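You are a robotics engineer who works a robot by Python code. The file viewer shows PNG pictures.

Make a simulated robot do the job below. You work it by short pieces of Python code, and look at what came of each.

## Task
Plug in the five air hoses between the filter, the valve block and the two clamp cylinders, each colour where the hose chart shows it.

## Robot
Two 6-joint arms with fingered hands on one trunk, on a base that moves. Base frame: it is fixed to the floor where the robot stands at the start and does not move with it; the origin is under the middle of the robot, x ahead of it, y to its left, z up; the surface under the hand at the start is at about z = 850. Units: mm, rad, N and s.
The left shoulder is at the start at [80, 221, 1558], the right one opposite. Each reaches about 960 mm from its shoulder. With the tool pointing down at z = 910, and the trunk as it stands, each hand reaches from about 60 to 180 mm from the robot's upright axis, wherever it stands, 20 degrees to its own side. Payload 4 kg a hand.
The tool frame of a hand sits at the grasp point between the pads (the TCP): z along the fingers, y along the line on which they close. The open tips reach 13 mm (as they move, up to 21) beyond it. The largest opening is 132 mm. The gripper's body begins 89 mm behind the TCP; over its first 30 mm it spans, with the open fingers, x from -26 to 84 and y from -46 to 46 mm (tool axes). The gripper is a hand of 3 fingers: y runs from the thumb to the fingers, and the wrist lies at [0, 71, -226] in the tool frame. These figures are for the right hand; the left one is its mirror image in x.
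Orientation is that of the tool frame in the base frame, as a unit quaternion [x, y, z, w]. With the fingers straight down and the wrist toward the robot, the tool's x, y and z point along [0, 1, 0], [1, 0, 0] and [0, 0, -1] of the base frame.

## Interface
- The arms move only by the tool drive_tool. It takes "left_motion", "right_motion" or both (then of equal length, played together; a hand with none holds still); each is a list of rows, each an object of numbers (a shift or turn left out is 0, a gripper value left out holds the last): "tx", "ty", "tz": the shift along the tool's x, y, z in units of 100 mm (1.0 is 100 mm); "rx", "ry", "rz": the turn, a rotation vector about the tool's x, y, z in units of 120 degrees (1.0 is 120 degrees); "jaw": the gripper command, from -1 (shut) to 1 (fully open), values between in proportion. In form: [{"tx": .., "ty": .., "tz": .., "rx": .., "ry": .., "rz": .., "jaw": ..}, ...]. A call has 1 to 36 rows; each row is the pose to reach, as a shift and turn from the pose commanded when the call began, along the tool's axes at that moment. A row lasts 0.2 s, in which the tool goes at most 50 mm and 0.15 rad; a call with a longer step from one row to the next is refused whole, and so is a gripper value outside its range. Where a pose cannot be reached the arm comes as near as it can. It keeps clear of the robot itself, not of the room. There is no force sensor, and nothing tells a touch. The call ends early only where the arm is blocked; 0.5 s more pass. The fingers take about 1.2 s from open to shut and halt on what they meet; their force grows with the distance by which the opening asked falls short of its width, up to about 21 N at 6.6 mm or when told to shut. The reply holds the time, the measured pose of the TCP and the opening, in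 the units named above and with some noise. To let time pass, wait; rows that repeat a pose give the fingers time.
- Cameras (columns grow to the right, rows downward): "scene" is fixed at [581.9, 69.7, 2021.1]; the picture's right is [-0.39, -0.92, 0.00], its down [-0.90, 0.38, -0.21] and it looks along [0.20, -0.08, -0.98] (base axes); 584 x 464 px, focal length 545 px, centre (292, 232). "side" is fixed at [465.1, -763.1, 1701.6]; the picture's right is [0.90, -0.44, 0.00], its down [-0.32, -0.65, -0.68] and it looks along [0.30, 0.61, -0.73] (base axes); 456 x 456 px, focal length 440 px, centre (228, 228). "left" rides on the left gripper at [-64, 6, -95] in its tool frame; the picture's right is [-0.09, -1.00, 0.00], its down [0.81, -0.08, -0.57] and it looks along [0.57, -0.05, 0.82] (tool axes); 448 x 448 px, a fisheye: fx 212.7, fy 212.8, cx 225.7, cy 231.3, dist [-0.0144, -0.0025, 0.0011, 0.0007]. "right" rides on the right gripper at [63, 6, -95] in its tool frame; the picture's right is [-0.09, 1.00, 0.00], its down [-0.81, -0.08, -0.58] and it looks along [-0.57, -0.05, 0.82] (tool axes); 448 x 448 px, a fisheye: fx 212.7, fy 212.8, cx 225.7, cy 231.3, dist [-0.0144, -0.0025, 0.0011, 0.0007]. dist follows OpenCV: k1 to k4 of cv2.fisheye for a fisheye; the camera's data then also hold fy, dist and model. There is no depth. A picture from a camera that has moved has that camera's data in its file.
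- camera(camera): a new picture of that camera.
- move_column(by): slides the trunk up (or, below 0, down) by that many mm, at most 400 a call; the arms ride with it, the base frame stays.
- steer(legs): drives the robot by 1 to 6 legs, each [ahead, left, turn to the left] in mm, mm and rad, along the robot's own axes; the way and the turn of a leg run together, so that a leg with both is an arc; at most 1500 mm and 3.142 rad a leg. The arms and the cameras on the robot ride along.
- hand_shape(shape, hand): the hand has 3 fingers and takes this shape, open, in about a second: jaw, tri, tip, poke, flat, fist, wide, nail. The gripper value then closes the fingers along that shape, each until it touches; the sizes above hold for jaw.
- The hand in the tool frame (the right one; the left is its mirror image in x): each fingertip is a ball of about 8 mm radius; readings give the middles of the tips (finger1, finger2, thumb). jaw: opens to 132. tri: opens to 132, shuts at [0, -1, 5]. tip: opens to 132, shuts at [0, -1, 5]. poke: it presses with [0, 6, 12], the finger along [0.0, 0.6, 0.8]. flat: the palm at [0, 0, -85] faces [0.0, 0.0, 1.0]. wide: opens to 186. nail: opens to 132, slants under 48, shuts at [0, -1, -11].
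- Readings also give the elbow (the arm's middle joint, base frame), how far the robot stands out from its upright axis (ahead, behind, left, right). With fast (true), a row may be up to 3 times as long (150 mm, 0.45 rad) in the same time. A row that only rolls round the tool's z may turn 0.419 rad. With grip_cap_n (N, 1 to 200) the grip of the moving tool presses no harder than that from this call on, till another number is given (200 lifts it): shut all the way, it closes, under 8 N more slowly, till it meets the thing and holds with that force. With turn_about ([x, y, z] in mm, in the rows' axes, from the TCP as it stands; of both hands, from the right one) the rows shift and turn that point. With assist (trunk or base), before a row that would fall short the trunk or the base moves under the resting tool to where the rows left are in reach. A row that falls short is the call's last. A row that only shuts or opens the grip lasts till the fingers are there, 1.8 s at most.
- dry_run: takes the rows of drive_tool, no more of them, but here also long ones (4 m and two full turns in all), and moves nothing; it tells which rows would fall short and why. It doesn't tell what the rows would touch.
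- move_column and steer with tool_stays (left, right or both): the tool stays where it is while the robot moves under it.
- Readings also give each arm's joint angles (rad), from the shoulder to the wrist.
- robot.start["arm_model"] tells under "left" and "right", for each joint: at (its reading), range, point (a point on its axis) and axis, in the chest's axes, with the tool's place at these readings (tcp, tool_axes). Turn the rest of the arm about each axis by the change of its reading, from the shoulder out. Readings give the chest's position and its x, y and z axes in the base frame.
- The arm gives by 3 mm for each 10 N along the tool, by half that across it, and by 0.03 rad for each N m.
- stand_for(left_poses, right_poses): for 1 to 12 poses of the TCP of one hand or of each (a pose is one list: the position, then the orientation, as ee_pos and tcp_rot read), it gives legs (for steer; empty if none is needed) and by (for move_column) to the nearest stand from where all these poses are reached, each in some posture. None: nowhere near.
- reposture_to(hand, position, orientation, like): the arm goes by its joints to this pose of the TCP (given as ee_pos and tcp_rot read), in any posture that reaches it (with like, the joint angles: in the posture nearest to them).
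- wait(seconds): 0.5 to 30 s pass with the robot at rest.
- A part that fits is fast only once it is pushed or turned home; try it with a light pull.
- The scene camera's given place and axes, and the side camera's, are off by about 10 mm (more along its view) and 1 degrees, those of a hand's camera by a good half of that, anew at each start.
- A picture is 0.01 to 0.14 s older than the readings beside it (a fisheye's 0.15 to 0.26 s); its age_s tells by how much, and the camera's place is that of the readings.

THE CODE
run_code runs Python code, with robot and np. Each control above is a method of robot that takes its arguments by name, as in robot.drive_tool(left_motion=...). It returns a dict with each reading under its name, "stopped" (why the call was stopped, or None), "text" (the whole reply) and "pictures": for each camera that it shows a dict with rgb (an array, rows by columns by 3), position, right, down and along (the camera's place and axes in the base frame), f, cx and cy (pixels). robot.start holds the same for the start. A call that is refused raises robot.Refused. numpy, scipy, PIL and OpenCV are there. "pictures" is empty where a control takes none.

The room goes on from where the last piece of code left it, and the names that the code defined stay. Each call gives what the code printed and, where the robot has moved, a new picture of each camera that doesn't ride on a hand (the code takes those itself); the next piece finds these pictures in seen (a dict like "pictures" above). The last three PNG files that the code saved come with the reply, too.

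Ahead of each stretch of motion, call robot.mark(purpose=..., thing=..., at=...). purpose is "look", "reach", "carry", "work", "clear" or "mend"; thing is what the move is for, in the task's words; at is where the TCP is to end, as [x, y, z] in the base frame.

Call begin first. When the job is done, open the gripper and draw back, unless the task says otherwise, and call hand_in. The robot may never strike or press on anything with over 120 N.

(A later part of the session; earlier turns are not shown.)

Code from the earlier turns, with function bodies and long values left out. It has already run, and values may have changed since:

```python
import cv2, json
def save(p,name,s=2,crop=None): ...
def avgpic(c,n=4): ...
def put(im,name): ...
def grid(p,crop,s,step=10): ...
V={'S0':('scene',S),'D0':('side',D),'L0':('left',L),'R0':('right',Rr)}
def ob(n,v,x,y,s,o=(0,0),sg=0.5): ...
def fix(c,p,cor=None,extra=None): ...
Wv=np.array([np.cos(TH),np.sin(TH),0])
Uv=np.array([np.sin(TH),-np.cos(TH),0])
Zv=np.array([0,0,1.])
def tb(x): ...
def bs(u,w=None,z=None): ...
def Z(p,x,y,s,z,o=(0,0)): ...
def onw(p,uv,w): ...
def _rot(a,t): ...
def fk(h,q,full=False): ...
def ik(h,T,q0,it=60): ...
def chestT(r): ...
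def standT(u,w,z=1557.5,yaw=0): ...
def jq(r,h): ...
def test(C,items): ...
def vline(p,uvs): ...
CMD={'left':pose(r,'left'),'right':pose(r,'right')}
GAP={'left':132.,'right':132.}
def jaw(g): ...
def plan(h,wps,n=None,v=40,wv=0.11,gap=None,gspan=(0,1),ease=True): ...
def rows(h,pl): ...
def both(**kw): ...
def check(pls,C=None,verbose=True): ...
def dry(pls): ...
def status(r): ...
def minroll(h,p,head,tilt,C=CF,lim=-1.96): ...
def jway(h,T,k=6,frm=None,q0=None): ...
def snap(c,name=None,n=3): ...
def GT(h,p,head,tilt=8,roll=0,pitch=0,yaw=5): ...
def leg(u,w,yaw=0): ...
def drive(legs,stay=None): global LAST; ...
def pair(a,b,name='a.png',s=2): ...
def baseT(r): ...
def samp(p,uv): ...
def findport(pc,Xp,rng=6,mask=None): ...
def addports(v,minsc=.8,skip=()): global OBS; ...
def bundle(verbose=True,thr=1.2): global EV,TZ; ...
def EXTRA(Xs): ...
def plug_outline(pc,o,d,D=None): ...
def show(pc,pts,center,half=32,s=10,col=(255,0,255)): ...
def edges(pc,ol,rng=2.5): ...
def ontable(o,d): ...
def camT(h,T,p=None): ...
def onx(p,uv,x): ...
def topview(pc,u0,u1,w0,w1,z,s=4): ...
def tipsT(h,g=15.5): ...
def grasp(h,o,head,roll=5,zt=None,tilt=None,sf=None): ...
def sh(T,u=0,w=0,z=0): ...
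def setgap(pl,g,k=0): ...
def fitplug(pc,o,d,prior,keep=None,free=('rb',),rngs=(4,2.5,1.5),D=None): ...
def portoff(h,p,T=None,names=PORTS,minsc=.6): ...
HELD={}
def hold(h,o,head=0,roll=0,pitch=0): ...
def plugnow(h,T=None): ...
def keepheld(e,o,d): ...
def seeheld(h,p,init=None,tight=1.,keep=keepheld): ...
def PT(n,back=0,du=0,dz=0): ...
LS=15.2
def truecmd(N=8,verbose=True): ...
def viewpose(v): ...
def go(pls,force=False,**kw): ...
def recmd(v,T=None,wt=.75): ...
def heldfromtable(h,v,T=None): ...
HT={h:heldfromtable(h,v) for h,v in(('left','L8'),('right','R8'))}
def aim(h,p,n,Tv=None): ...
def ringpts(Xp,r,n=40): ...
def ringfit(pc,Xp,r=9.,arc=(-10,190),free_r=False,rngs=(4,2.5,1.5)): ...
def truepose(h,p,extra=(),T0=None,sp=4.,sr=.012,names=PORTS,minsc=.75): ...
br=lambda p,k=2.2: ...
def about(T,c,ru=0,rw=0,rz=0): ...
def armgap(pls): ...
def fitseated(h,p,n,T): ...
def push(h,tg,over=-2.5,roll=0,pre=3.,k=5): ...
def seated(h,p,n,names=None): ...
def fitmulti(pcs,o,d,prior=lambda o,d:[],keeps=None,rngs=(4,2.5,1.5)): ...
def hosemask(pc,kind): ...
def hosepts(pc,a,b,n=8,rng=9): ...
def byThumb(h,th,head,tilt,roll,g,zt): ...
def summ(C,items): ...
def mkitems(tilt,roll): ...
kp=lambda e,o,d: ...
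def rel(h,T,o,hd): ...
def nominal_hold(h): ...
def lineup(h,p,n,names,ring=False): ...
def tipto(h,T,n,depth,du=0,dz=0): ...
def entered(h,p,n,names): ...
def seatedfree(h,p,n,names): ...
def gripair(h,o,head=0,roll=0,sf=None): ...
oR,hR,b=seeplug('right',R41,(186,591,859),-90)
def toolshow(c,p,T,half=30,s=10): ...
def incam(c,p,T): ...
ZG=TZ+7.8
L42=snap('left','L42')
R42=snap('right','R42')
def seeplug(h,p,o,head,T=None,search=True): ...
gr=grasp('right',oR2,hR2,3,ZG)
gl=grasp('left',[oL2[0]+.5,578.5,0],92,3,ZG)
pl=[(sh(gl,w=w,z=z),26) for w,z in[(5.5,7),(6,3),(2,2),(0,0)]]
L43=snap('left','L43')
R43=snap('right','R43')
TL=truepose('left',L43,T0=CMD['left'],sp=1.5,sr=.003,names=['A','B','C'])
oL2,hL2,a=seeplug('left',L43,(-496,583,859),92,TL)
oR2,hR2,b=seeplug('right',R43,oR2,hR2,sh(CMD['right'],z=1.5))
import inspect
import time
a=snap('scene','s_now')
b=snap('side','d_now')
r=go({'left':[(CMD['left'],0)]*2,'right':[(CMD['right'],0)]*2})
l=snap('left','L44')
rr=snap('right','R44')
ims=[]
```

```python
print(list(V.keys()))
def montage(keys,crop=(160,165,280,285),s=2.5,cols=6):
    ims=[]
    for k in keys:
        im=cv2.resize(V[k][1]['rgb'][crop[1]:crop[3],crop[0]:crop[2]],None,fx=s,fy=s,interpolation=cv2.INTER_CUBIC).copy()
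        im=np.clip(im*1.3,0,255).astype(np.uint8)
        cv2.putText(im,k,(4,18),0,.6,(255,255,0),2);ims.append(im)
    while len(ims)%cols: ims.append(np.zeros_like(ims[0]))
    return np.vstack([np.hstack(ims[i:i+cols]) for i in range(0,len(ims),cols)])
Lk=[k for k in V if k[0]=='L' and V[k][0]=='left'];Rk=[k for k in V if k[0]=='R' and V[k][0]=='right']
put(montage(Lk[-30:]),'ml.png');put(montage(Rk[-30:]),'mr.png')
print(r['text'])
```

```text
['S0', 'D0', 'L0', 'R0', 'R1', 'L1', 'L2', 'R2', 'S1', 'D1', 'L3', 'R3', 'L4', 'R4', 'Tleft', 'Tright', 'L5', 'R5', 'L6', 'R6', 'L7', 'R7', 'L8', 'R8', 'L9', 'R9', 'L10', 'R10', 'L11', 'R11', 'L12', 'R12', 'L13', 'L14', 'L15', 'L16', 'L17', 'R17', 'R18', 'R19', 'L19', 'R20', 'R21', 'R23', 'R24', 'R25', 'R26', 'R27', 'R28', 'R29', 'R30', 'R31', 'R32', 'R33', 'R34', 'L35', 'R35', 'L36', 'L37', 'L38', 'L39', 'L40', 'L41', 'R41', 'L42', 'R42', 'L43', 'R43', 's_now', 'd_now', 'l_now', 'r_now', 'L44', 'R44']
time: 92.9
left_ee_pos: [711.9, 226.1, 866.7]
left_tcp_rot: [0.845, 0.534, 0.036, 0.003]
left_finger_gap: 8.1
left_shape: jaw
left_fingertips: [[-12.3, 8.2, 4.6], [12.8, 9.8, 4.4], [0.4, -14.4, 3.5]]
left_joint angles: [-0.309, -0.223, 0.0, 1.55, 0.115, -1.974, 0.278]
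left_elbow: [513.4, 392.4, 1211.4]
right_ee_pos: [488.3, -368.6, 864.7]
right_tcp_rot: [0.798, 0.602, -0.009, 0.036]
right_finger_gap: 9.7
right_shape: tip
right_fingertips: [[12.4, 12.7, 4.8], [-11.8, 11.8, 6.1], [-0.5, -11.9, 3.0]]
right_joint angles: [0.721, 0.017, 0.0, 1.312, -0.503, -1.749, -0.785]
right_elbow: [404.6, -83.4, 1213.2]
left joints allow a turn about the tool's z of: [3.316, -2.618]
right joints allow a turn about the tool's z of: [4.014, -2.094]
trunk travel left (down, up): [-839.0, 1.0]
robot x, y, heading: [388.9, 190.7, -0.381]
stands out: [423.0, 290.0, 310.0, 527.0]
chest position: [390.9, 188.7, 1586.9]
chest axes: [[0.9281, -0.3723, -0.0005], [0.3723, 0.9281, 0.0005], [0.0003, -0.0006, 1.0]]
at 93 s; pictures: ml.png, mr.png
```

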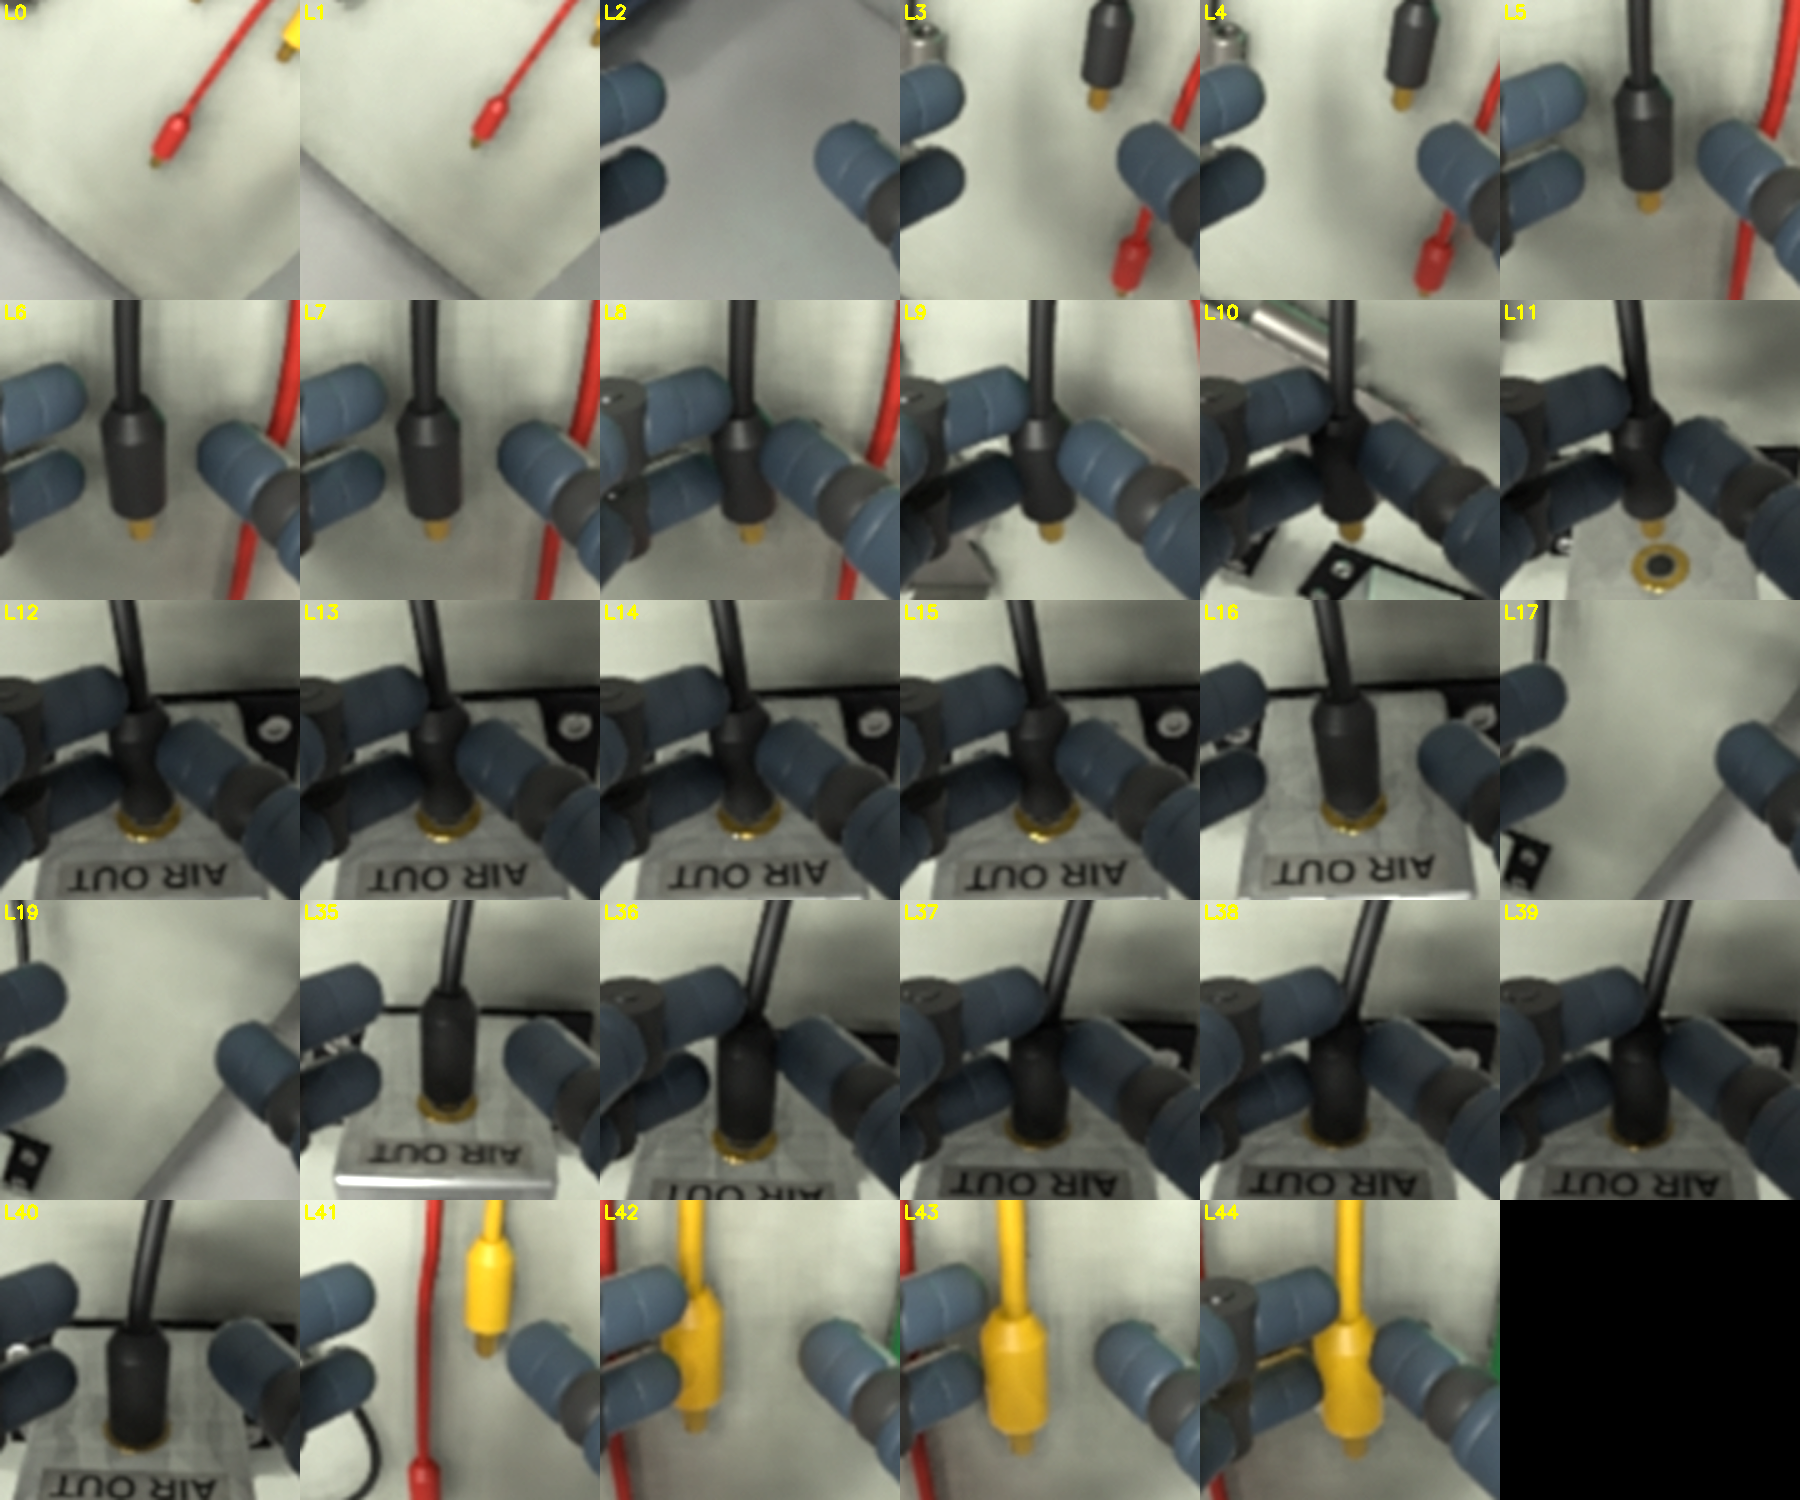

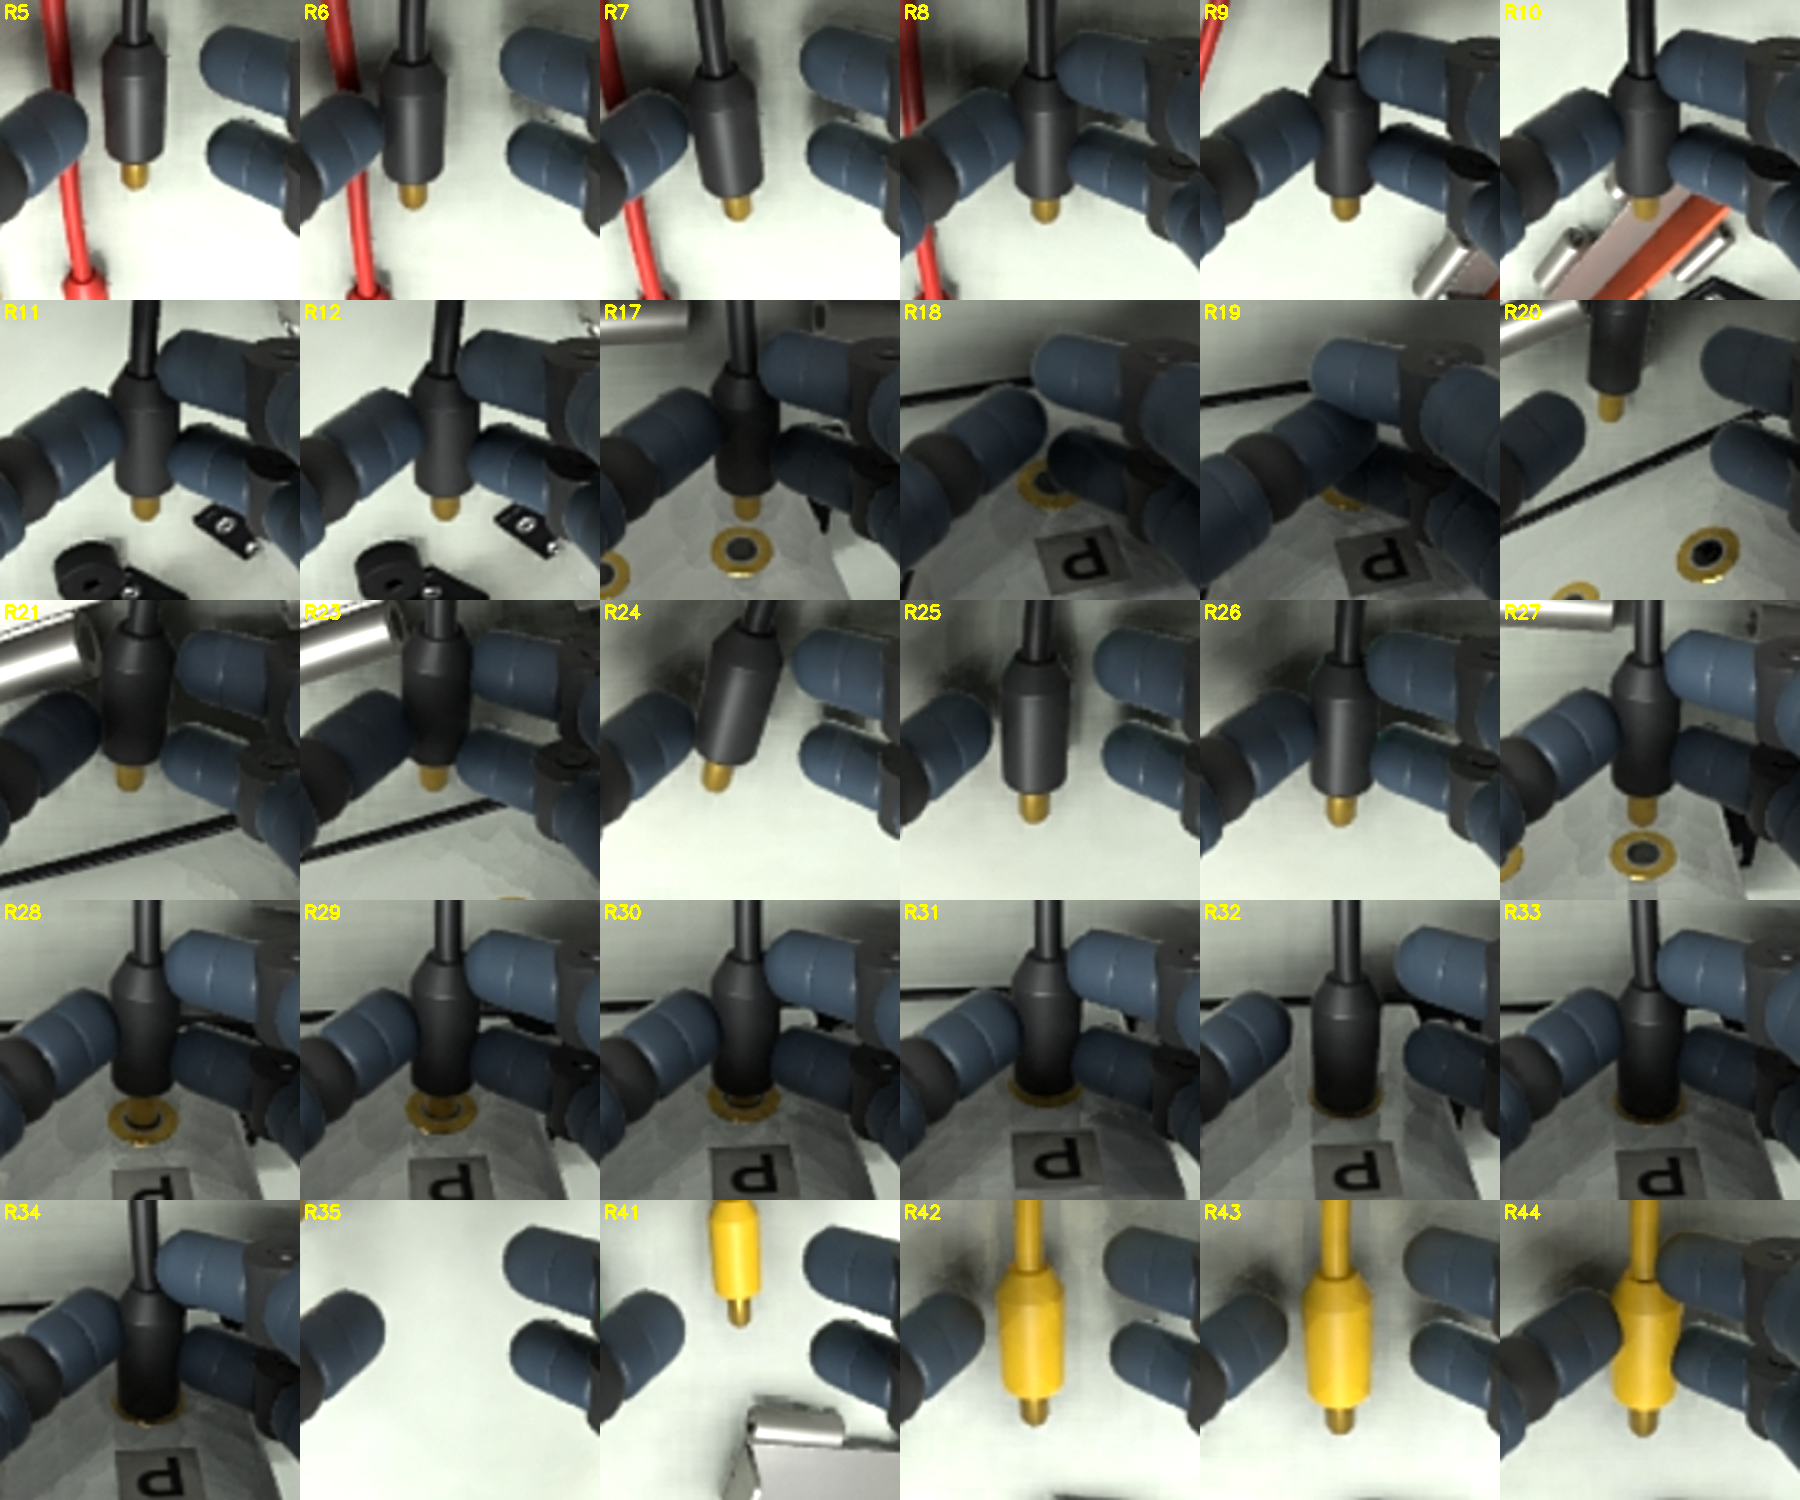

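```python
c=robot.camera(camera='left');print([k for k in c.keys()]); print(c['text'][:600])
put(montage(['R9','R17','R26','R27','R44','R31'],crop=(180,170,260,270),s=7,cols=3),'mr.png')
put(montage(['L9','L11','L13','L44','L43','L38'],crop=(180,180,260,280),s=7,cols=3),'ml.png')
for k in['R9','R17','R26','R27','R44']:
    print(k,end=' ');seeheld('right',V[k][1],HT['right'],tight=8)
for k in['L9','L11','L44']:
    print(k,end=' ');seeheld('left',V[k][1],HT['left'],tight=8)
```

```text
['stopped', 'text', 'taken', 'pictures']
taken
R9 right held [-19.8  -1.8  10.2] [-0.983, -0.122, 0.137] vs [-21.4  -2.3   7.1] [-0.988, -0.144, 0.05] (27, 0.12, 7.8)
R17 right held [-23.4  -3.6   7.4] [-0.972, -0.181, 0.153] vs [-21.4  -2.3   7.1] [-0.988, -0.144, 0.05] (9, 0.24, 7.83)
R26 right held [-18.3  -2.5   7.6] [-0.989, -0.14, 0.037] vs [-21.4  -2.3   7.1] [-0.988, -0.144, 0.05] (28, 0.12, 7.75)
R27 right held [-18.5  -2.1   7.9] [-0.989, -0.147, 0.033] vs [-21.4  -2.3   7.1] [-0.988, -0.144, 0.05] (27, 0.08, 7.81)
R44 right held [-21.3  -2.3   7.1] [-0.988, -0.145, 0.049] vs [-21.4  -2.3   7.1] [-0.988, -0.144, 0.05] (28, 0.14, 7.73)
L9 left held [23.3 -6.7  6.3] [0.984, -0.156, 0.082] vs [22.6 -5.2  7.1] [0.988, -0.136, 0.075] (8, 0.11, 7.81)
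L11 left held [24.3 -6.7  8.3] [0.974, -0.116, 0.193] vs [22.6 -5.2  7.1] [0.988, -0.136, 0.075] (7, 0.49, 7.8)
L44 left held [24.6 -5.3  9.1] [0.987, -0.142, 0.074] vs [22.6 -5.2  7.1] [0.988, -0.136, 0.075] (28, 0.13, 7.91)
at 93 s; pictures: mr.png, ml.png
```

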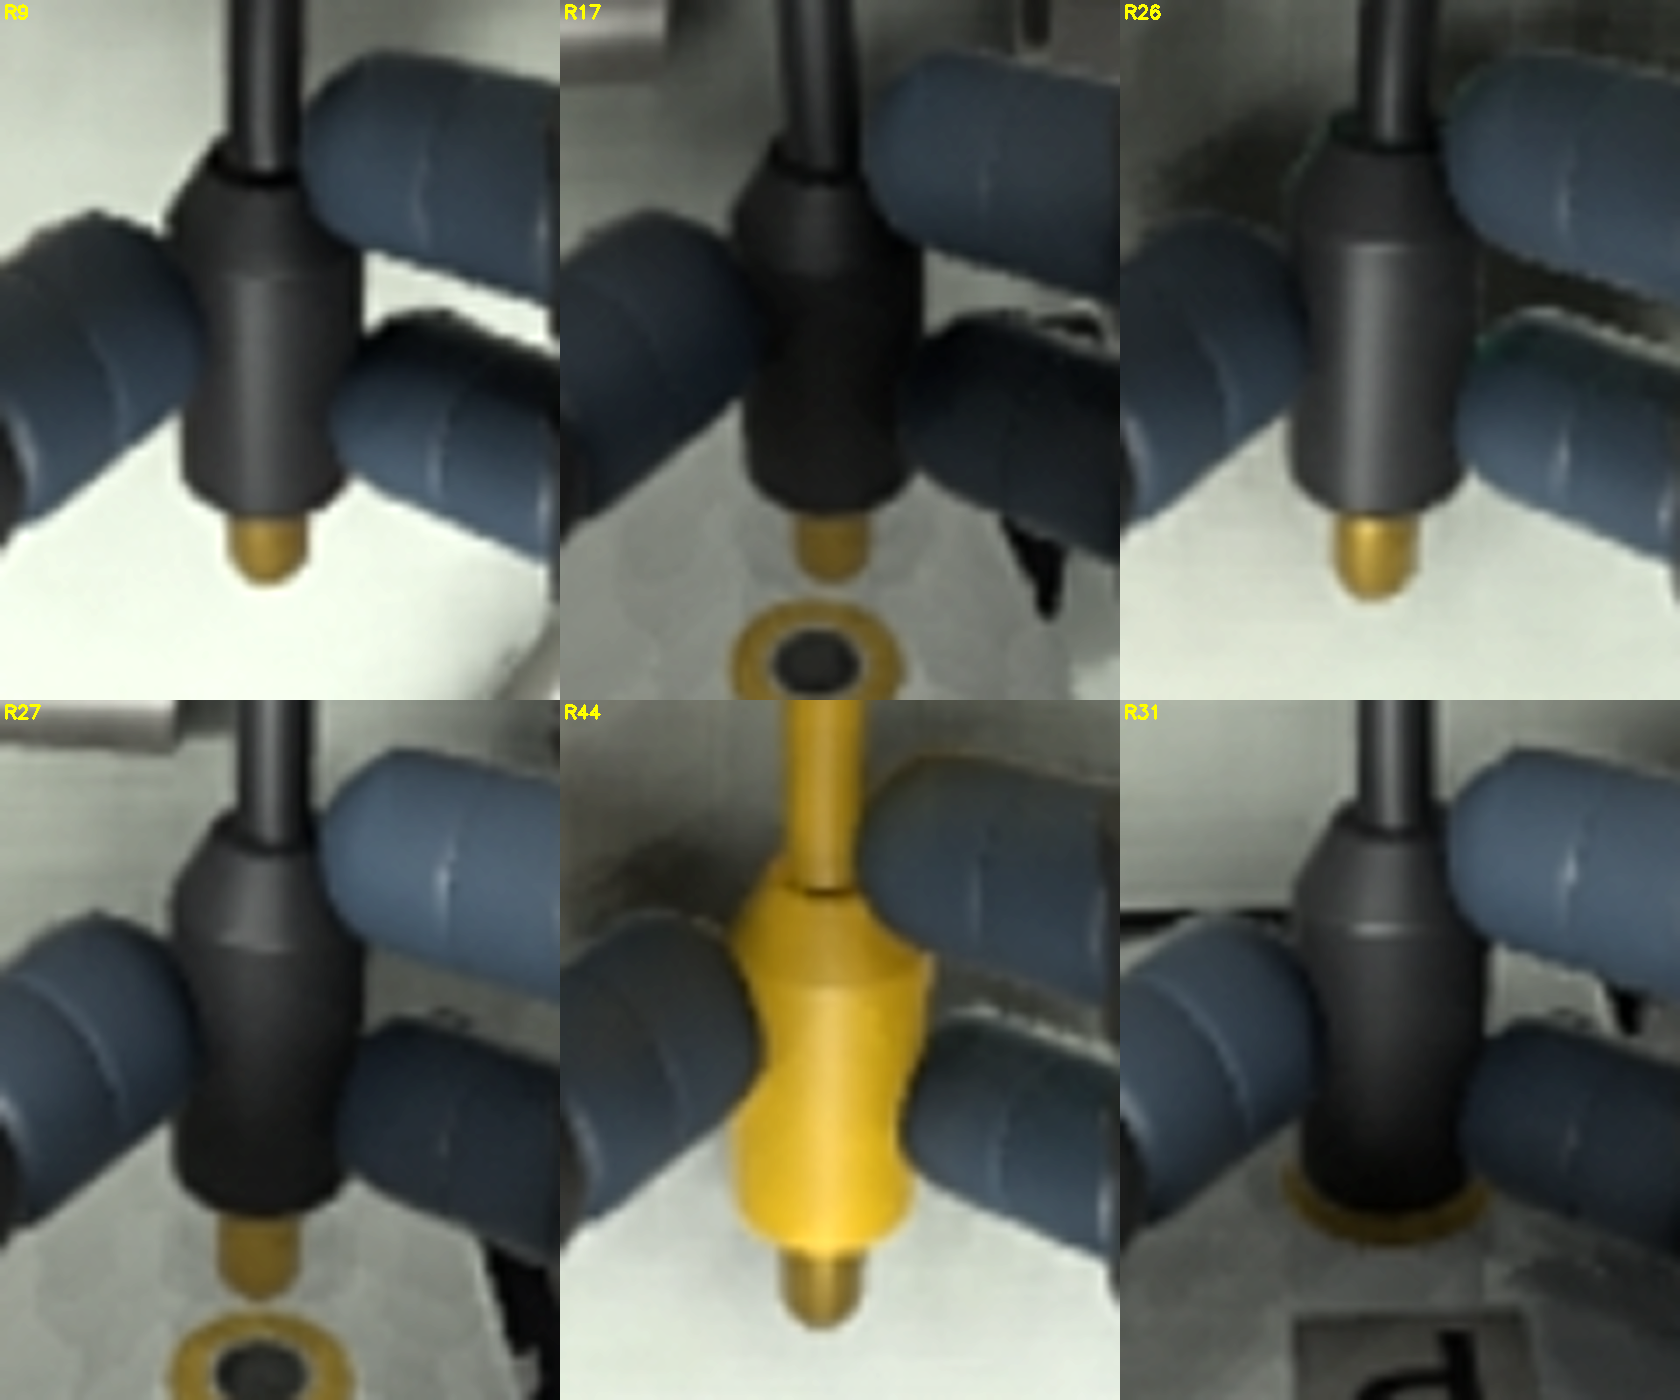

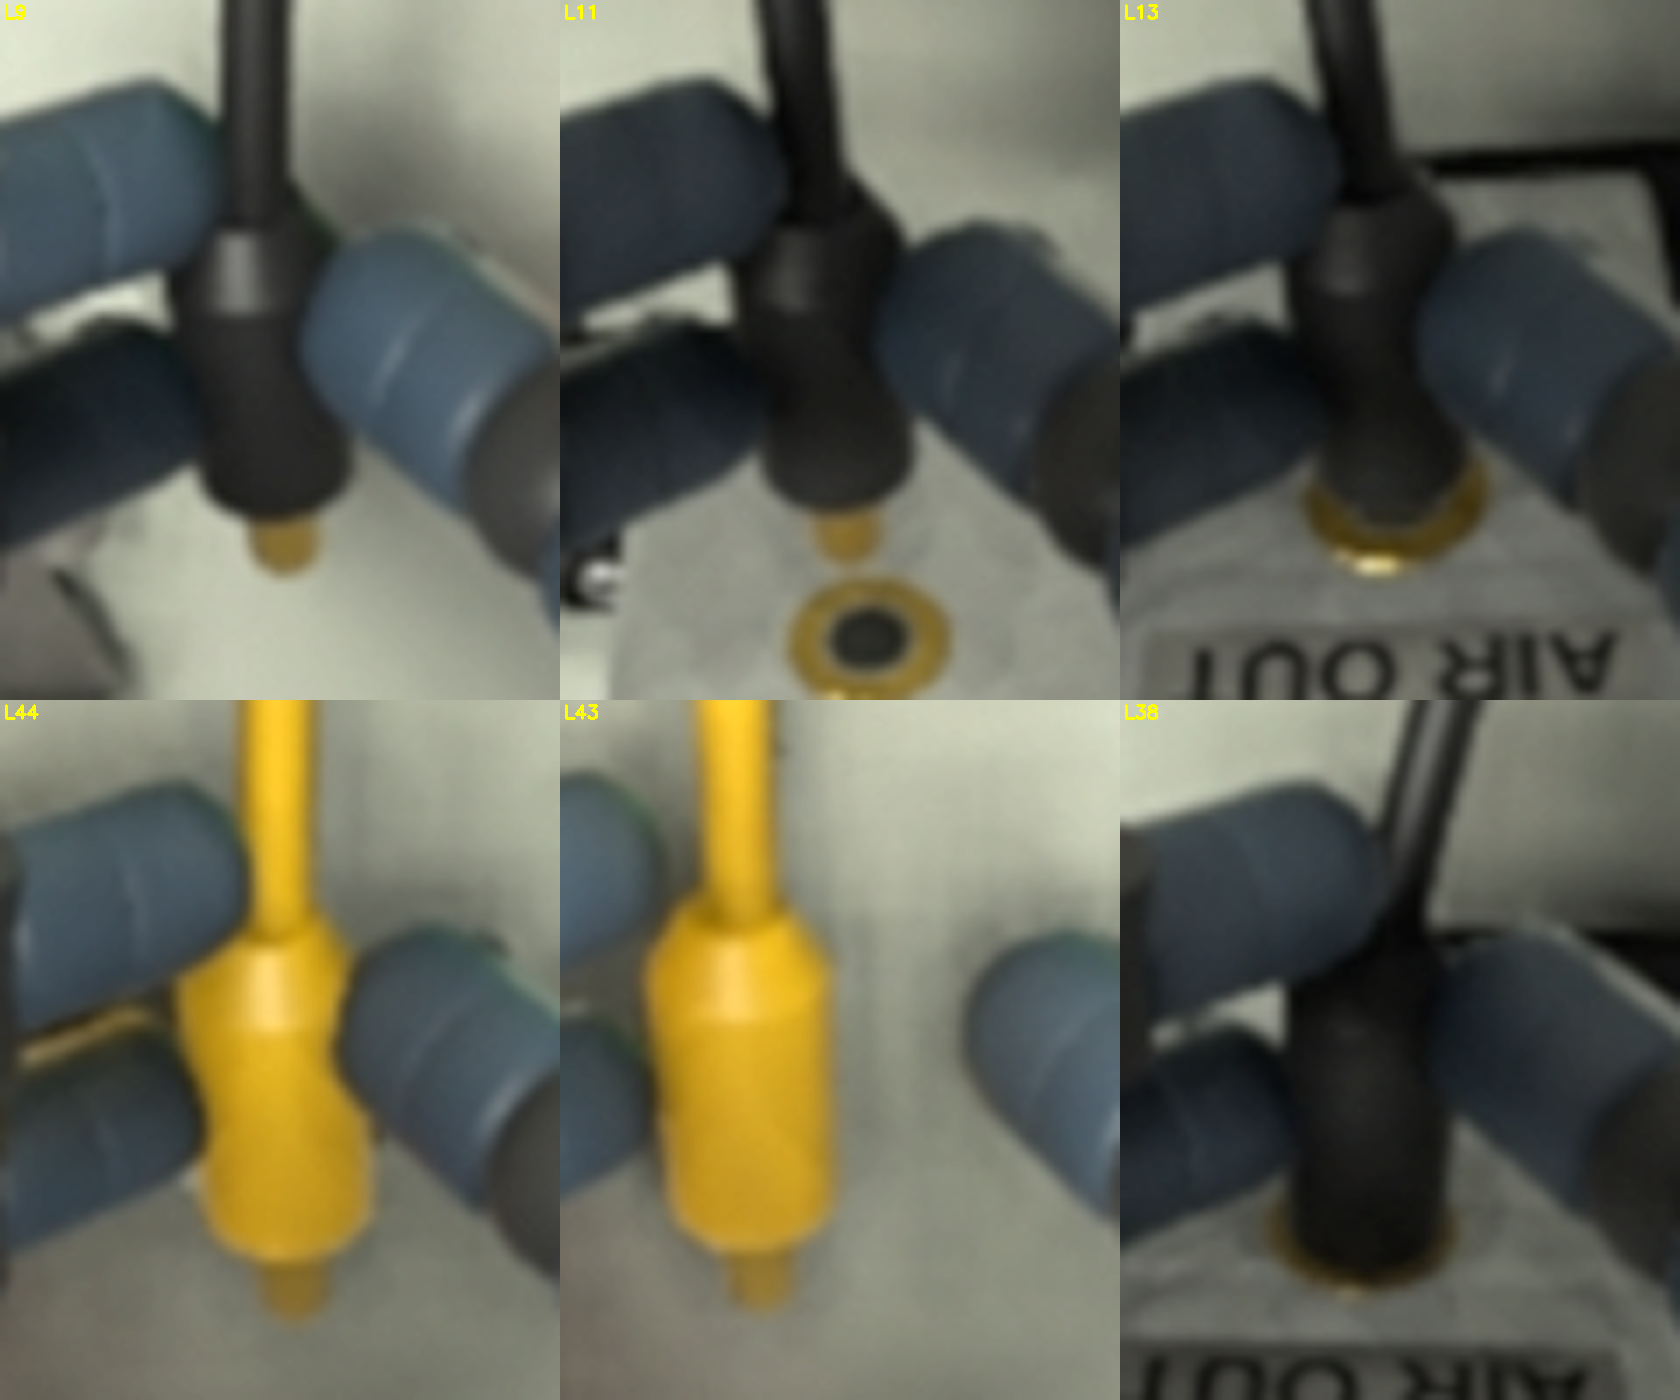

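```python
for h in CMD: print(h,plugnow(h))
HELD['left']=HT['left']=(HELD['left'][0]+np.array([.5,0,.5]),HELD['left'][1])
Lw=[hold('left',(-493,588,872),88,8),hold('left',(-482,625,905),66,15),hold('left',(-462,710,920),30,9),hold('left',(-458,782,908),4,1),hold('left',PT('A',LS+12),0,0)]
Rw=[hold('right',(183,590,872),-88,5),hold('right',(160,628,905),-74,9),hold('right',(50,712,922),-38,9),hold('right',(-30,780,908),-6,8),hold('right',PT('RL',LS+12,dz=8),0,8)]
pls=both(left=dict(wps=Lw,v=30,wv=.11),right=dict(wps=Rw,v=30,wv=.11))
check(pls);dry(pls);print(armgap(pls))
def span(pls):
    o=[]
    for (a,_),(b,_) in zip(pls['left'],pls['right']):
        pa=a[:3,:3]@(HELD['left'][0]-HELD['left'][1]*32.5)+a[:3,3];pb=b[:3,:3]@(HELD['right'][0]-HELD['right'][1]*32.5)+b[:3,3]
        o.append(round(float(np.linalg.norm(pa-pb))))
    return o
print(span(pls))
for k in range(len(pls['left'])): print(k,plugnow('left',pls['left'][k][0]),plugnow('right',pls['right'][k][0]))
put(topview(fix('scene',snap('scene','S2')),-700,300,480,950,856,1.6),'top.png')
```

```text
left (array([-496.2,  575.7,  857.5]), 94.0, 2.0)
right (array([185.4, 588.9, 857.7]), -92.7, -0.1)
left 18 rows maxerr 0.0 elbow min 1.27 wrist min -1.96 maxstep 0.12 end [-0.37, 0.14, 1.27, -0.7, -1.54, -1.24]
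right 18 rows maxerr 0.0 elbow min 1.35 wrist min -1.74 maxstep 0.10 end [0.06, 0.09, 1.36, -0.56, -1.3, -1.64]
every row is in reach
left fingertips at the last pose, as now bent (base frame): [[891.0, 131.0, 901.0], [911.0, 117.0, 903.0], [913.0, 145.0, 904.0]]
right fingertips at the last pose, as now bent (base frame): [[742.0, -246.0, 900.0], [766.0, -251.0, 901.0], [748.0, -272.0, 900.0]]
[339, 320, 309, 302, 298, 295, 292, 286, 278, 269, 258, 240, 222, 205, 190, 180, 179, 179]
[615, 608, 597, 584, 570, 552, 533, 513, 495, 478, 465, 453, 442, 433, 426, 421, 421, 422]
0 (array([-495.5,  579.8,  862.3]), 92.1, 1.1) (array([184.2, 589.5, 865.3]), -90.3, -0.0)
1 (array([-492.5,  589.6,  873.7]), 87.1, -0.0) (array([180.1, 593.9, 880.9]), -84.9, 0.0)
2 (array([-489.7,  599.3,  884.4]), 81.5, 0.1) (array([170.9, 610.3, 895.7]), -79.4, 0.0)
3 (array([-486.9,  608.5,  893.9]), 75.7, 0.2) (array([159.5, 628.7, 905.2]), -73.7, 0.0)
4 (array([-483.9,  618.5,  901.7]), 69.6, 0.1) (array([145.8, 643.6, 910. ]), -67.9, 0.0)
5 (array([-480.5,  630. ,  906.8]), 63.4, -0.1) (array([128.7, 657.6, 914. ]), -62.1, 0.0)
6 (array([-476.8,  643.2,  910.8]), 57.2, -0.3) (array([109.6, 671.1, 917.3]), -56.3, 0.0)
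7 (array([-473.1,  657.3,  914.2]), 51.1, -0.3) (array([ 89.7, 684.1, 919.7]), -50.5, 0.0)
8 (array([-469.4,  672.2,  916.9]), 45.0, -0.1) (array([ 70.3, 697. , 921.3]), -44.7, 0.0)
9 (array([-466. ,  687.4,  918.8]), 38.9, 0.0) (array([ 52.6, 709.9, 922. ]), -39.0, 0.0)
10 (array([-463.1,  702.9,  919.8]), 32.8, 0.1) (array([ 36.8, 721.9, 921.6]), -33.2, -0.0)
11 (array([-461. ,  717.8,  919.8]), 26.7, -0.1) (array([ 21.2, 731.9, 920.2]), -27.4, -0.0)
12 (array([-459.6,  731.3,  918.3]), 20.8, -0.3) (array([  6. , 741.7, 917.9]), -21.6, -0.0)
13 (array([-458.8,  745.1,  915.8]), 14.9, -0.3) (array([ -8.5, 752.6, 914.9]), -15.8, -0.0)
14 (array([-458.3,  761.6,  912.2]), 9.0, -0.2) (array([-21.8, 766.7, 911.1]), -10.0, -0.0)
15 (array([-458. ,  786.7,  907.1]), 3.2, 0.0) (array([-32.7, 787.9, 906.1]), -4.3, 0.0)
16 (array([-457.8,  808.5,  902.8]), 0.8, 0.0) (array([-35.5, 807.8, 900.9]), -1.1, 0.0)
17 (array([-457.8,  817.3,  901. ]), 0.0, 0.0) (array([-36.2, 815.8, 898.8]), -0.0, 0.0)
at 93 s; pictures: scene, side, top.png
```

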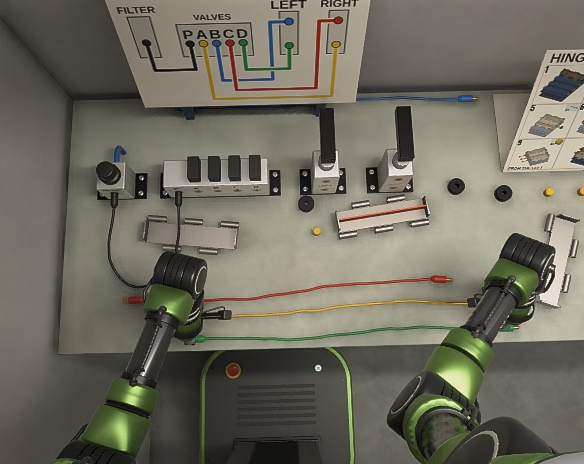

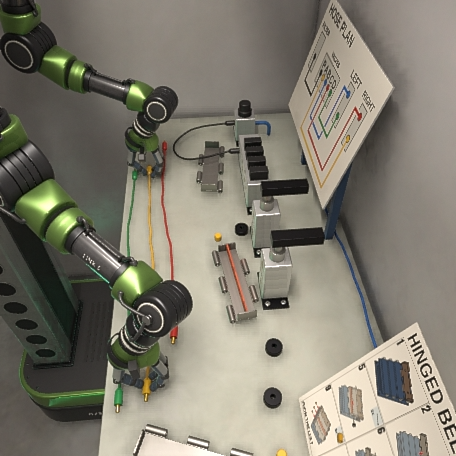

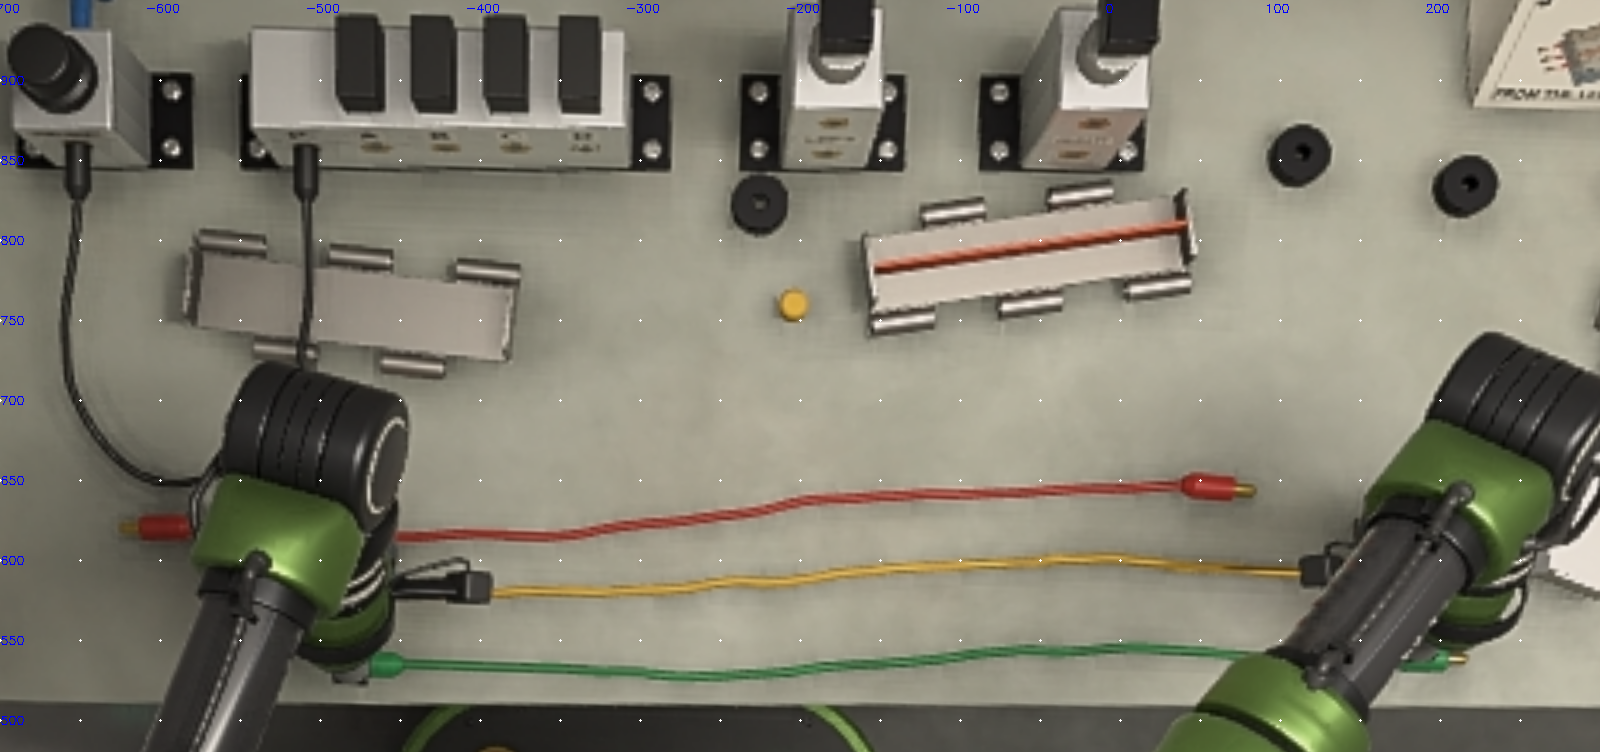

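```python
robot.mark(purpose='carry',thing='yellow hose',at=pls['right'][-1][0][:3,3].round().tolist())
r=go(pls)
l=snap('left','L45'); rr=snap('right','R45')
pair(l,rr,'hands.png')
TL,a=lineup('left',l,'A',['P','A','B','C','Dp'][1:])
TR,b=lineup('right',rr,'RL',['RL','RU','LL','LU'])
put(np.hstack([a,b]),'line.png')
```

```text
left 18 rows maxerr 0.0 elbow min 1.27 wrist min -1.96 maxstep 0.12 end [-0.37, 0.14, 1.27, -0.7, -1.54, -1.24]
right 18 rows maxerr 0.0 elbow min 1.35 wrist min -1.74 maxstep 0.10 end [0.06, 0.09, 1.36, -0.56, -1.3, -1.64]
left at [-456.9  794.6  906.6] off [-0.9  1.7 -0.1] deg [0.  0.  0.2] gap 8.7 tips [[-12.5, 9.8, 4.9], [12.6, 11.2, 6.1], [0.3, -14.1, 2.3]] q [-0.372, 0.126, 0.0, 1.299, -0.705, -1.548, -1.241]
right at [-34.2 794.9 903.8] off [ 0.3  0.9 -0.8] deg [ 0.  -0.1  0.1] gap 9.0 tips [[12.4, 12.7, 4.8], [-12.1, 10.8, 5.3], [-0.5, -11.9, 3.0]] q [0.061, 0.07, 0.0, 1.384, -0.56, -1.302, -1.644]
t 97.3 stopped None chest [-318.9  296.  1586.4]
left held [22.8 -4.8  8.2] [0.984, -0.157, 0.085] vs [23.3 -5.1  7.7] [0.987, -0.14, 0.084] (24, 0.15, 7.74)
left true-cmd [-0.6  2.1  0.2] [0.01, 0.13, 0.05] sd [0.4 0.3 0.3] ['A', 'Dp'] cost 5.2
  tip - port [ -0.7 -10.4  -0.4] head 1.0 pitch 0.0
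right held [-20.8  -2.3   7.4] [-0.989, -0.148, 0.026] vs [-21.4  -2.3   7.1] [-0.988, -0.144, 0.05] (26, 0.17, 7.68)
right true-cmd [-0.4  0.9 -0.4] [-0.12, -0.03, -0.14] sd [0.3 0.2 0.2] ['RL', 'RU', 'LL', 'LU'] cost 3.2
  tip - port [ -0.1 -11.6   7.6] head -0.5 pitch -1.2
at 97 s; pictures: scene, side, hands.png, line.png
```

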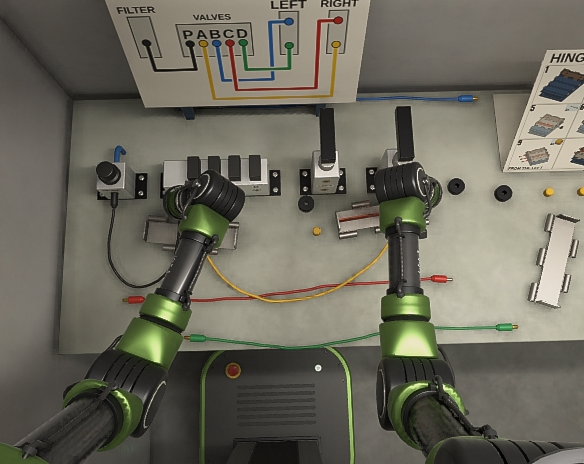

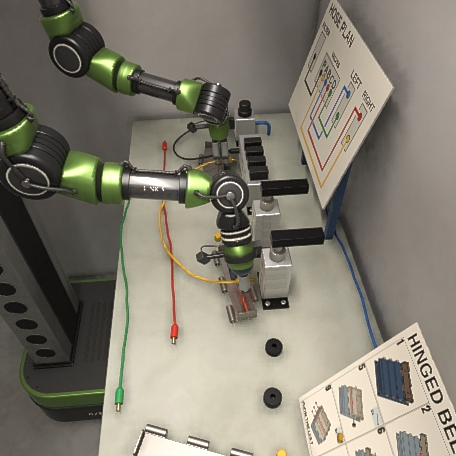

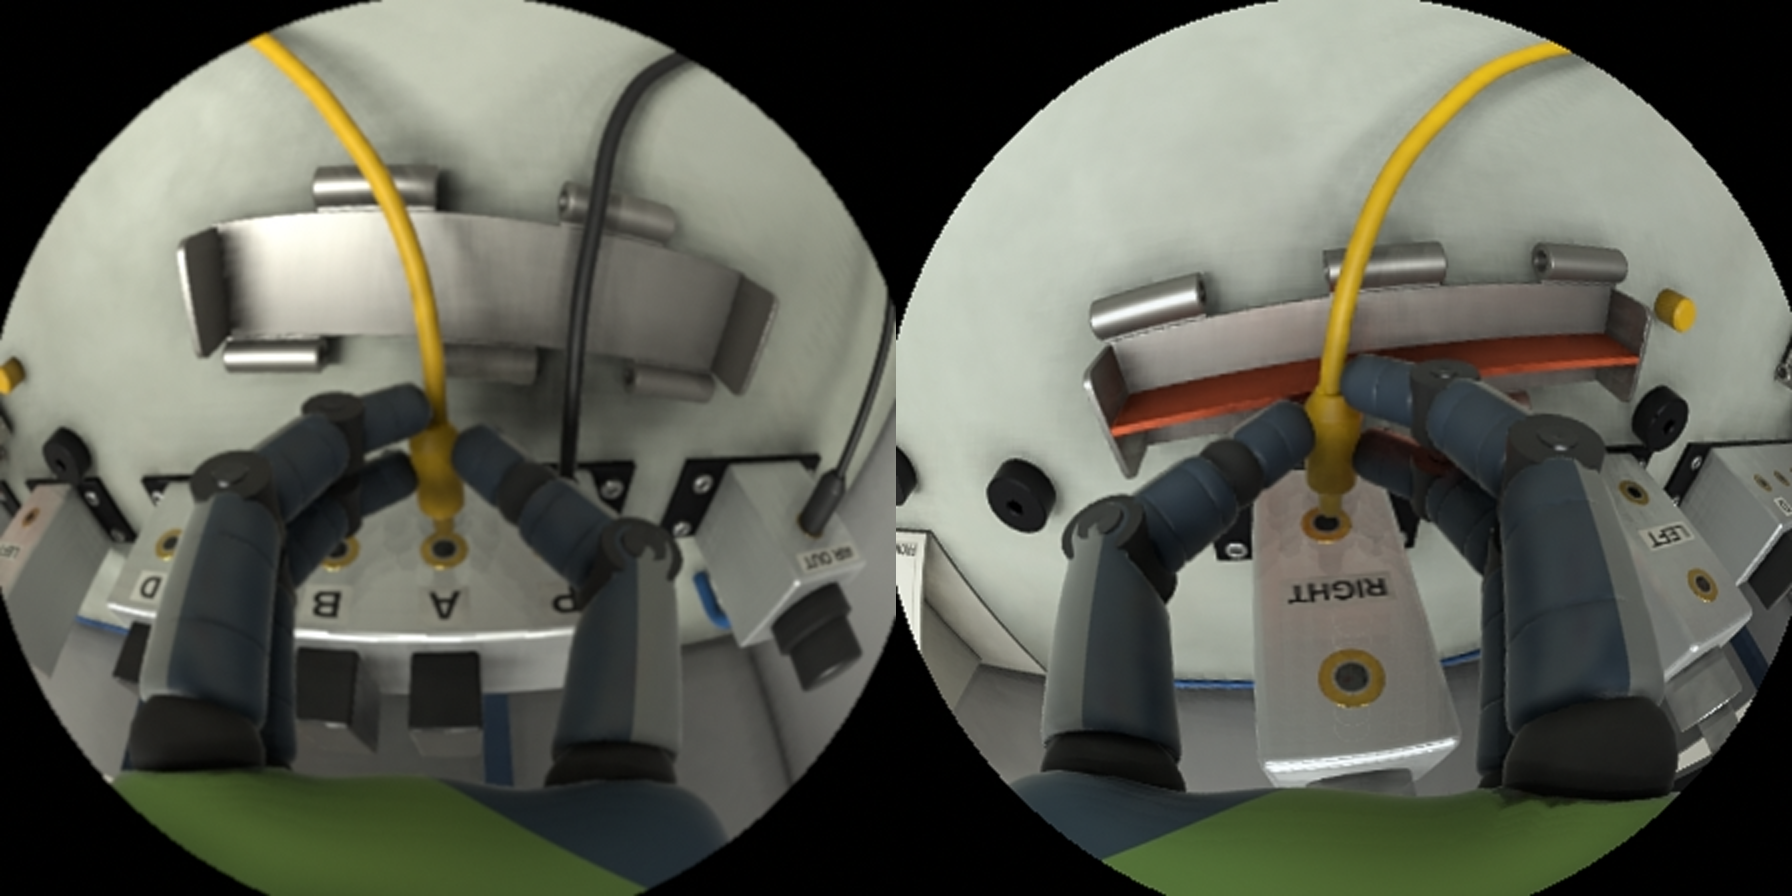

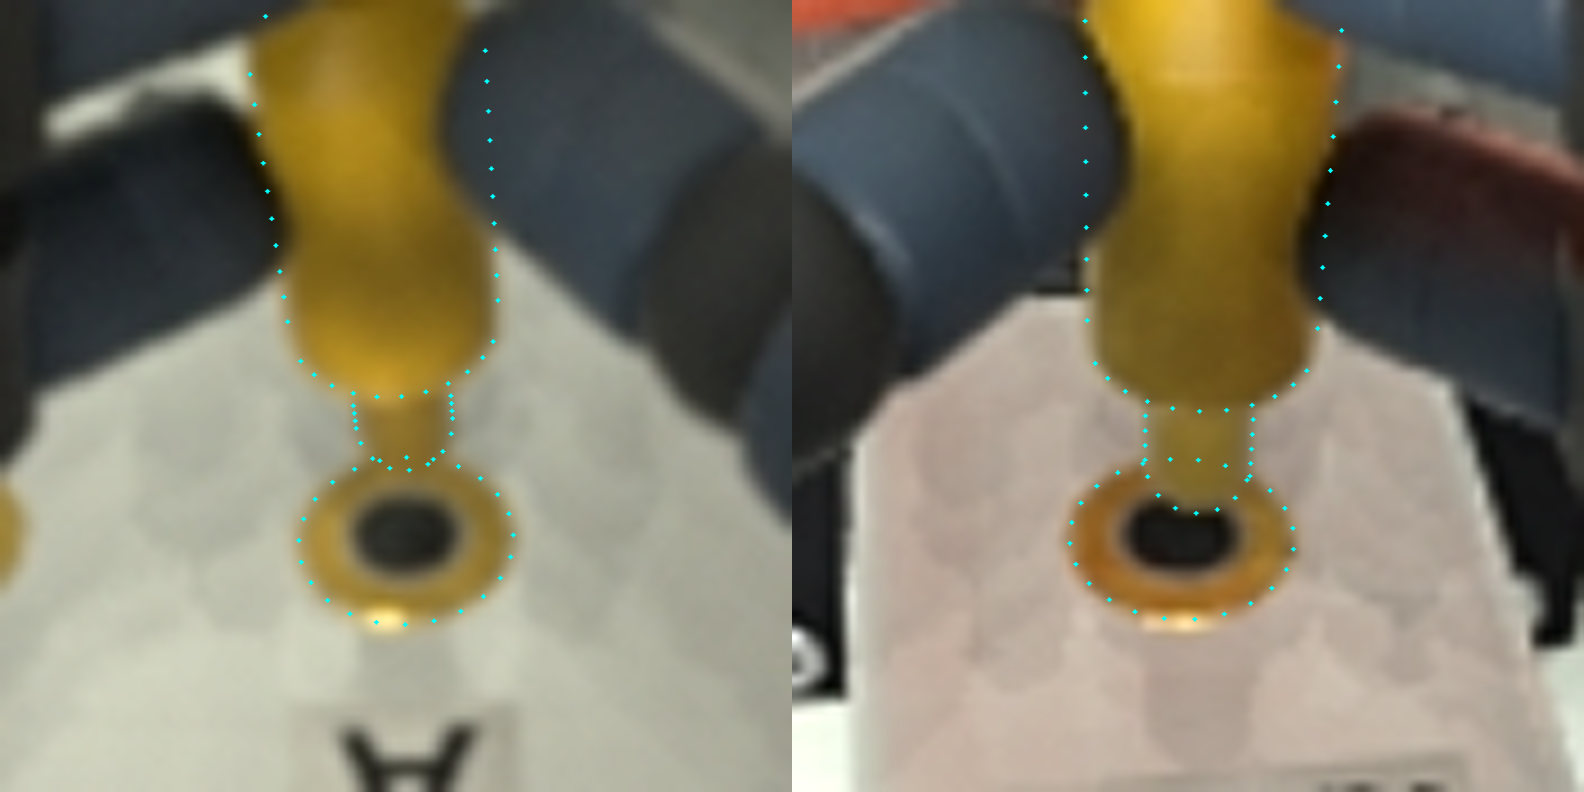

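```python
s=snap('scene','S3',5);d=snap('side','D3',5)
put(topview(fix('scene',s),-700,300,450,950,856,1.6),'top.png')
save(d,'side.png',4,(90,130,300,430))
```

```text
at 97 s; pictures: top.png, side.png
```

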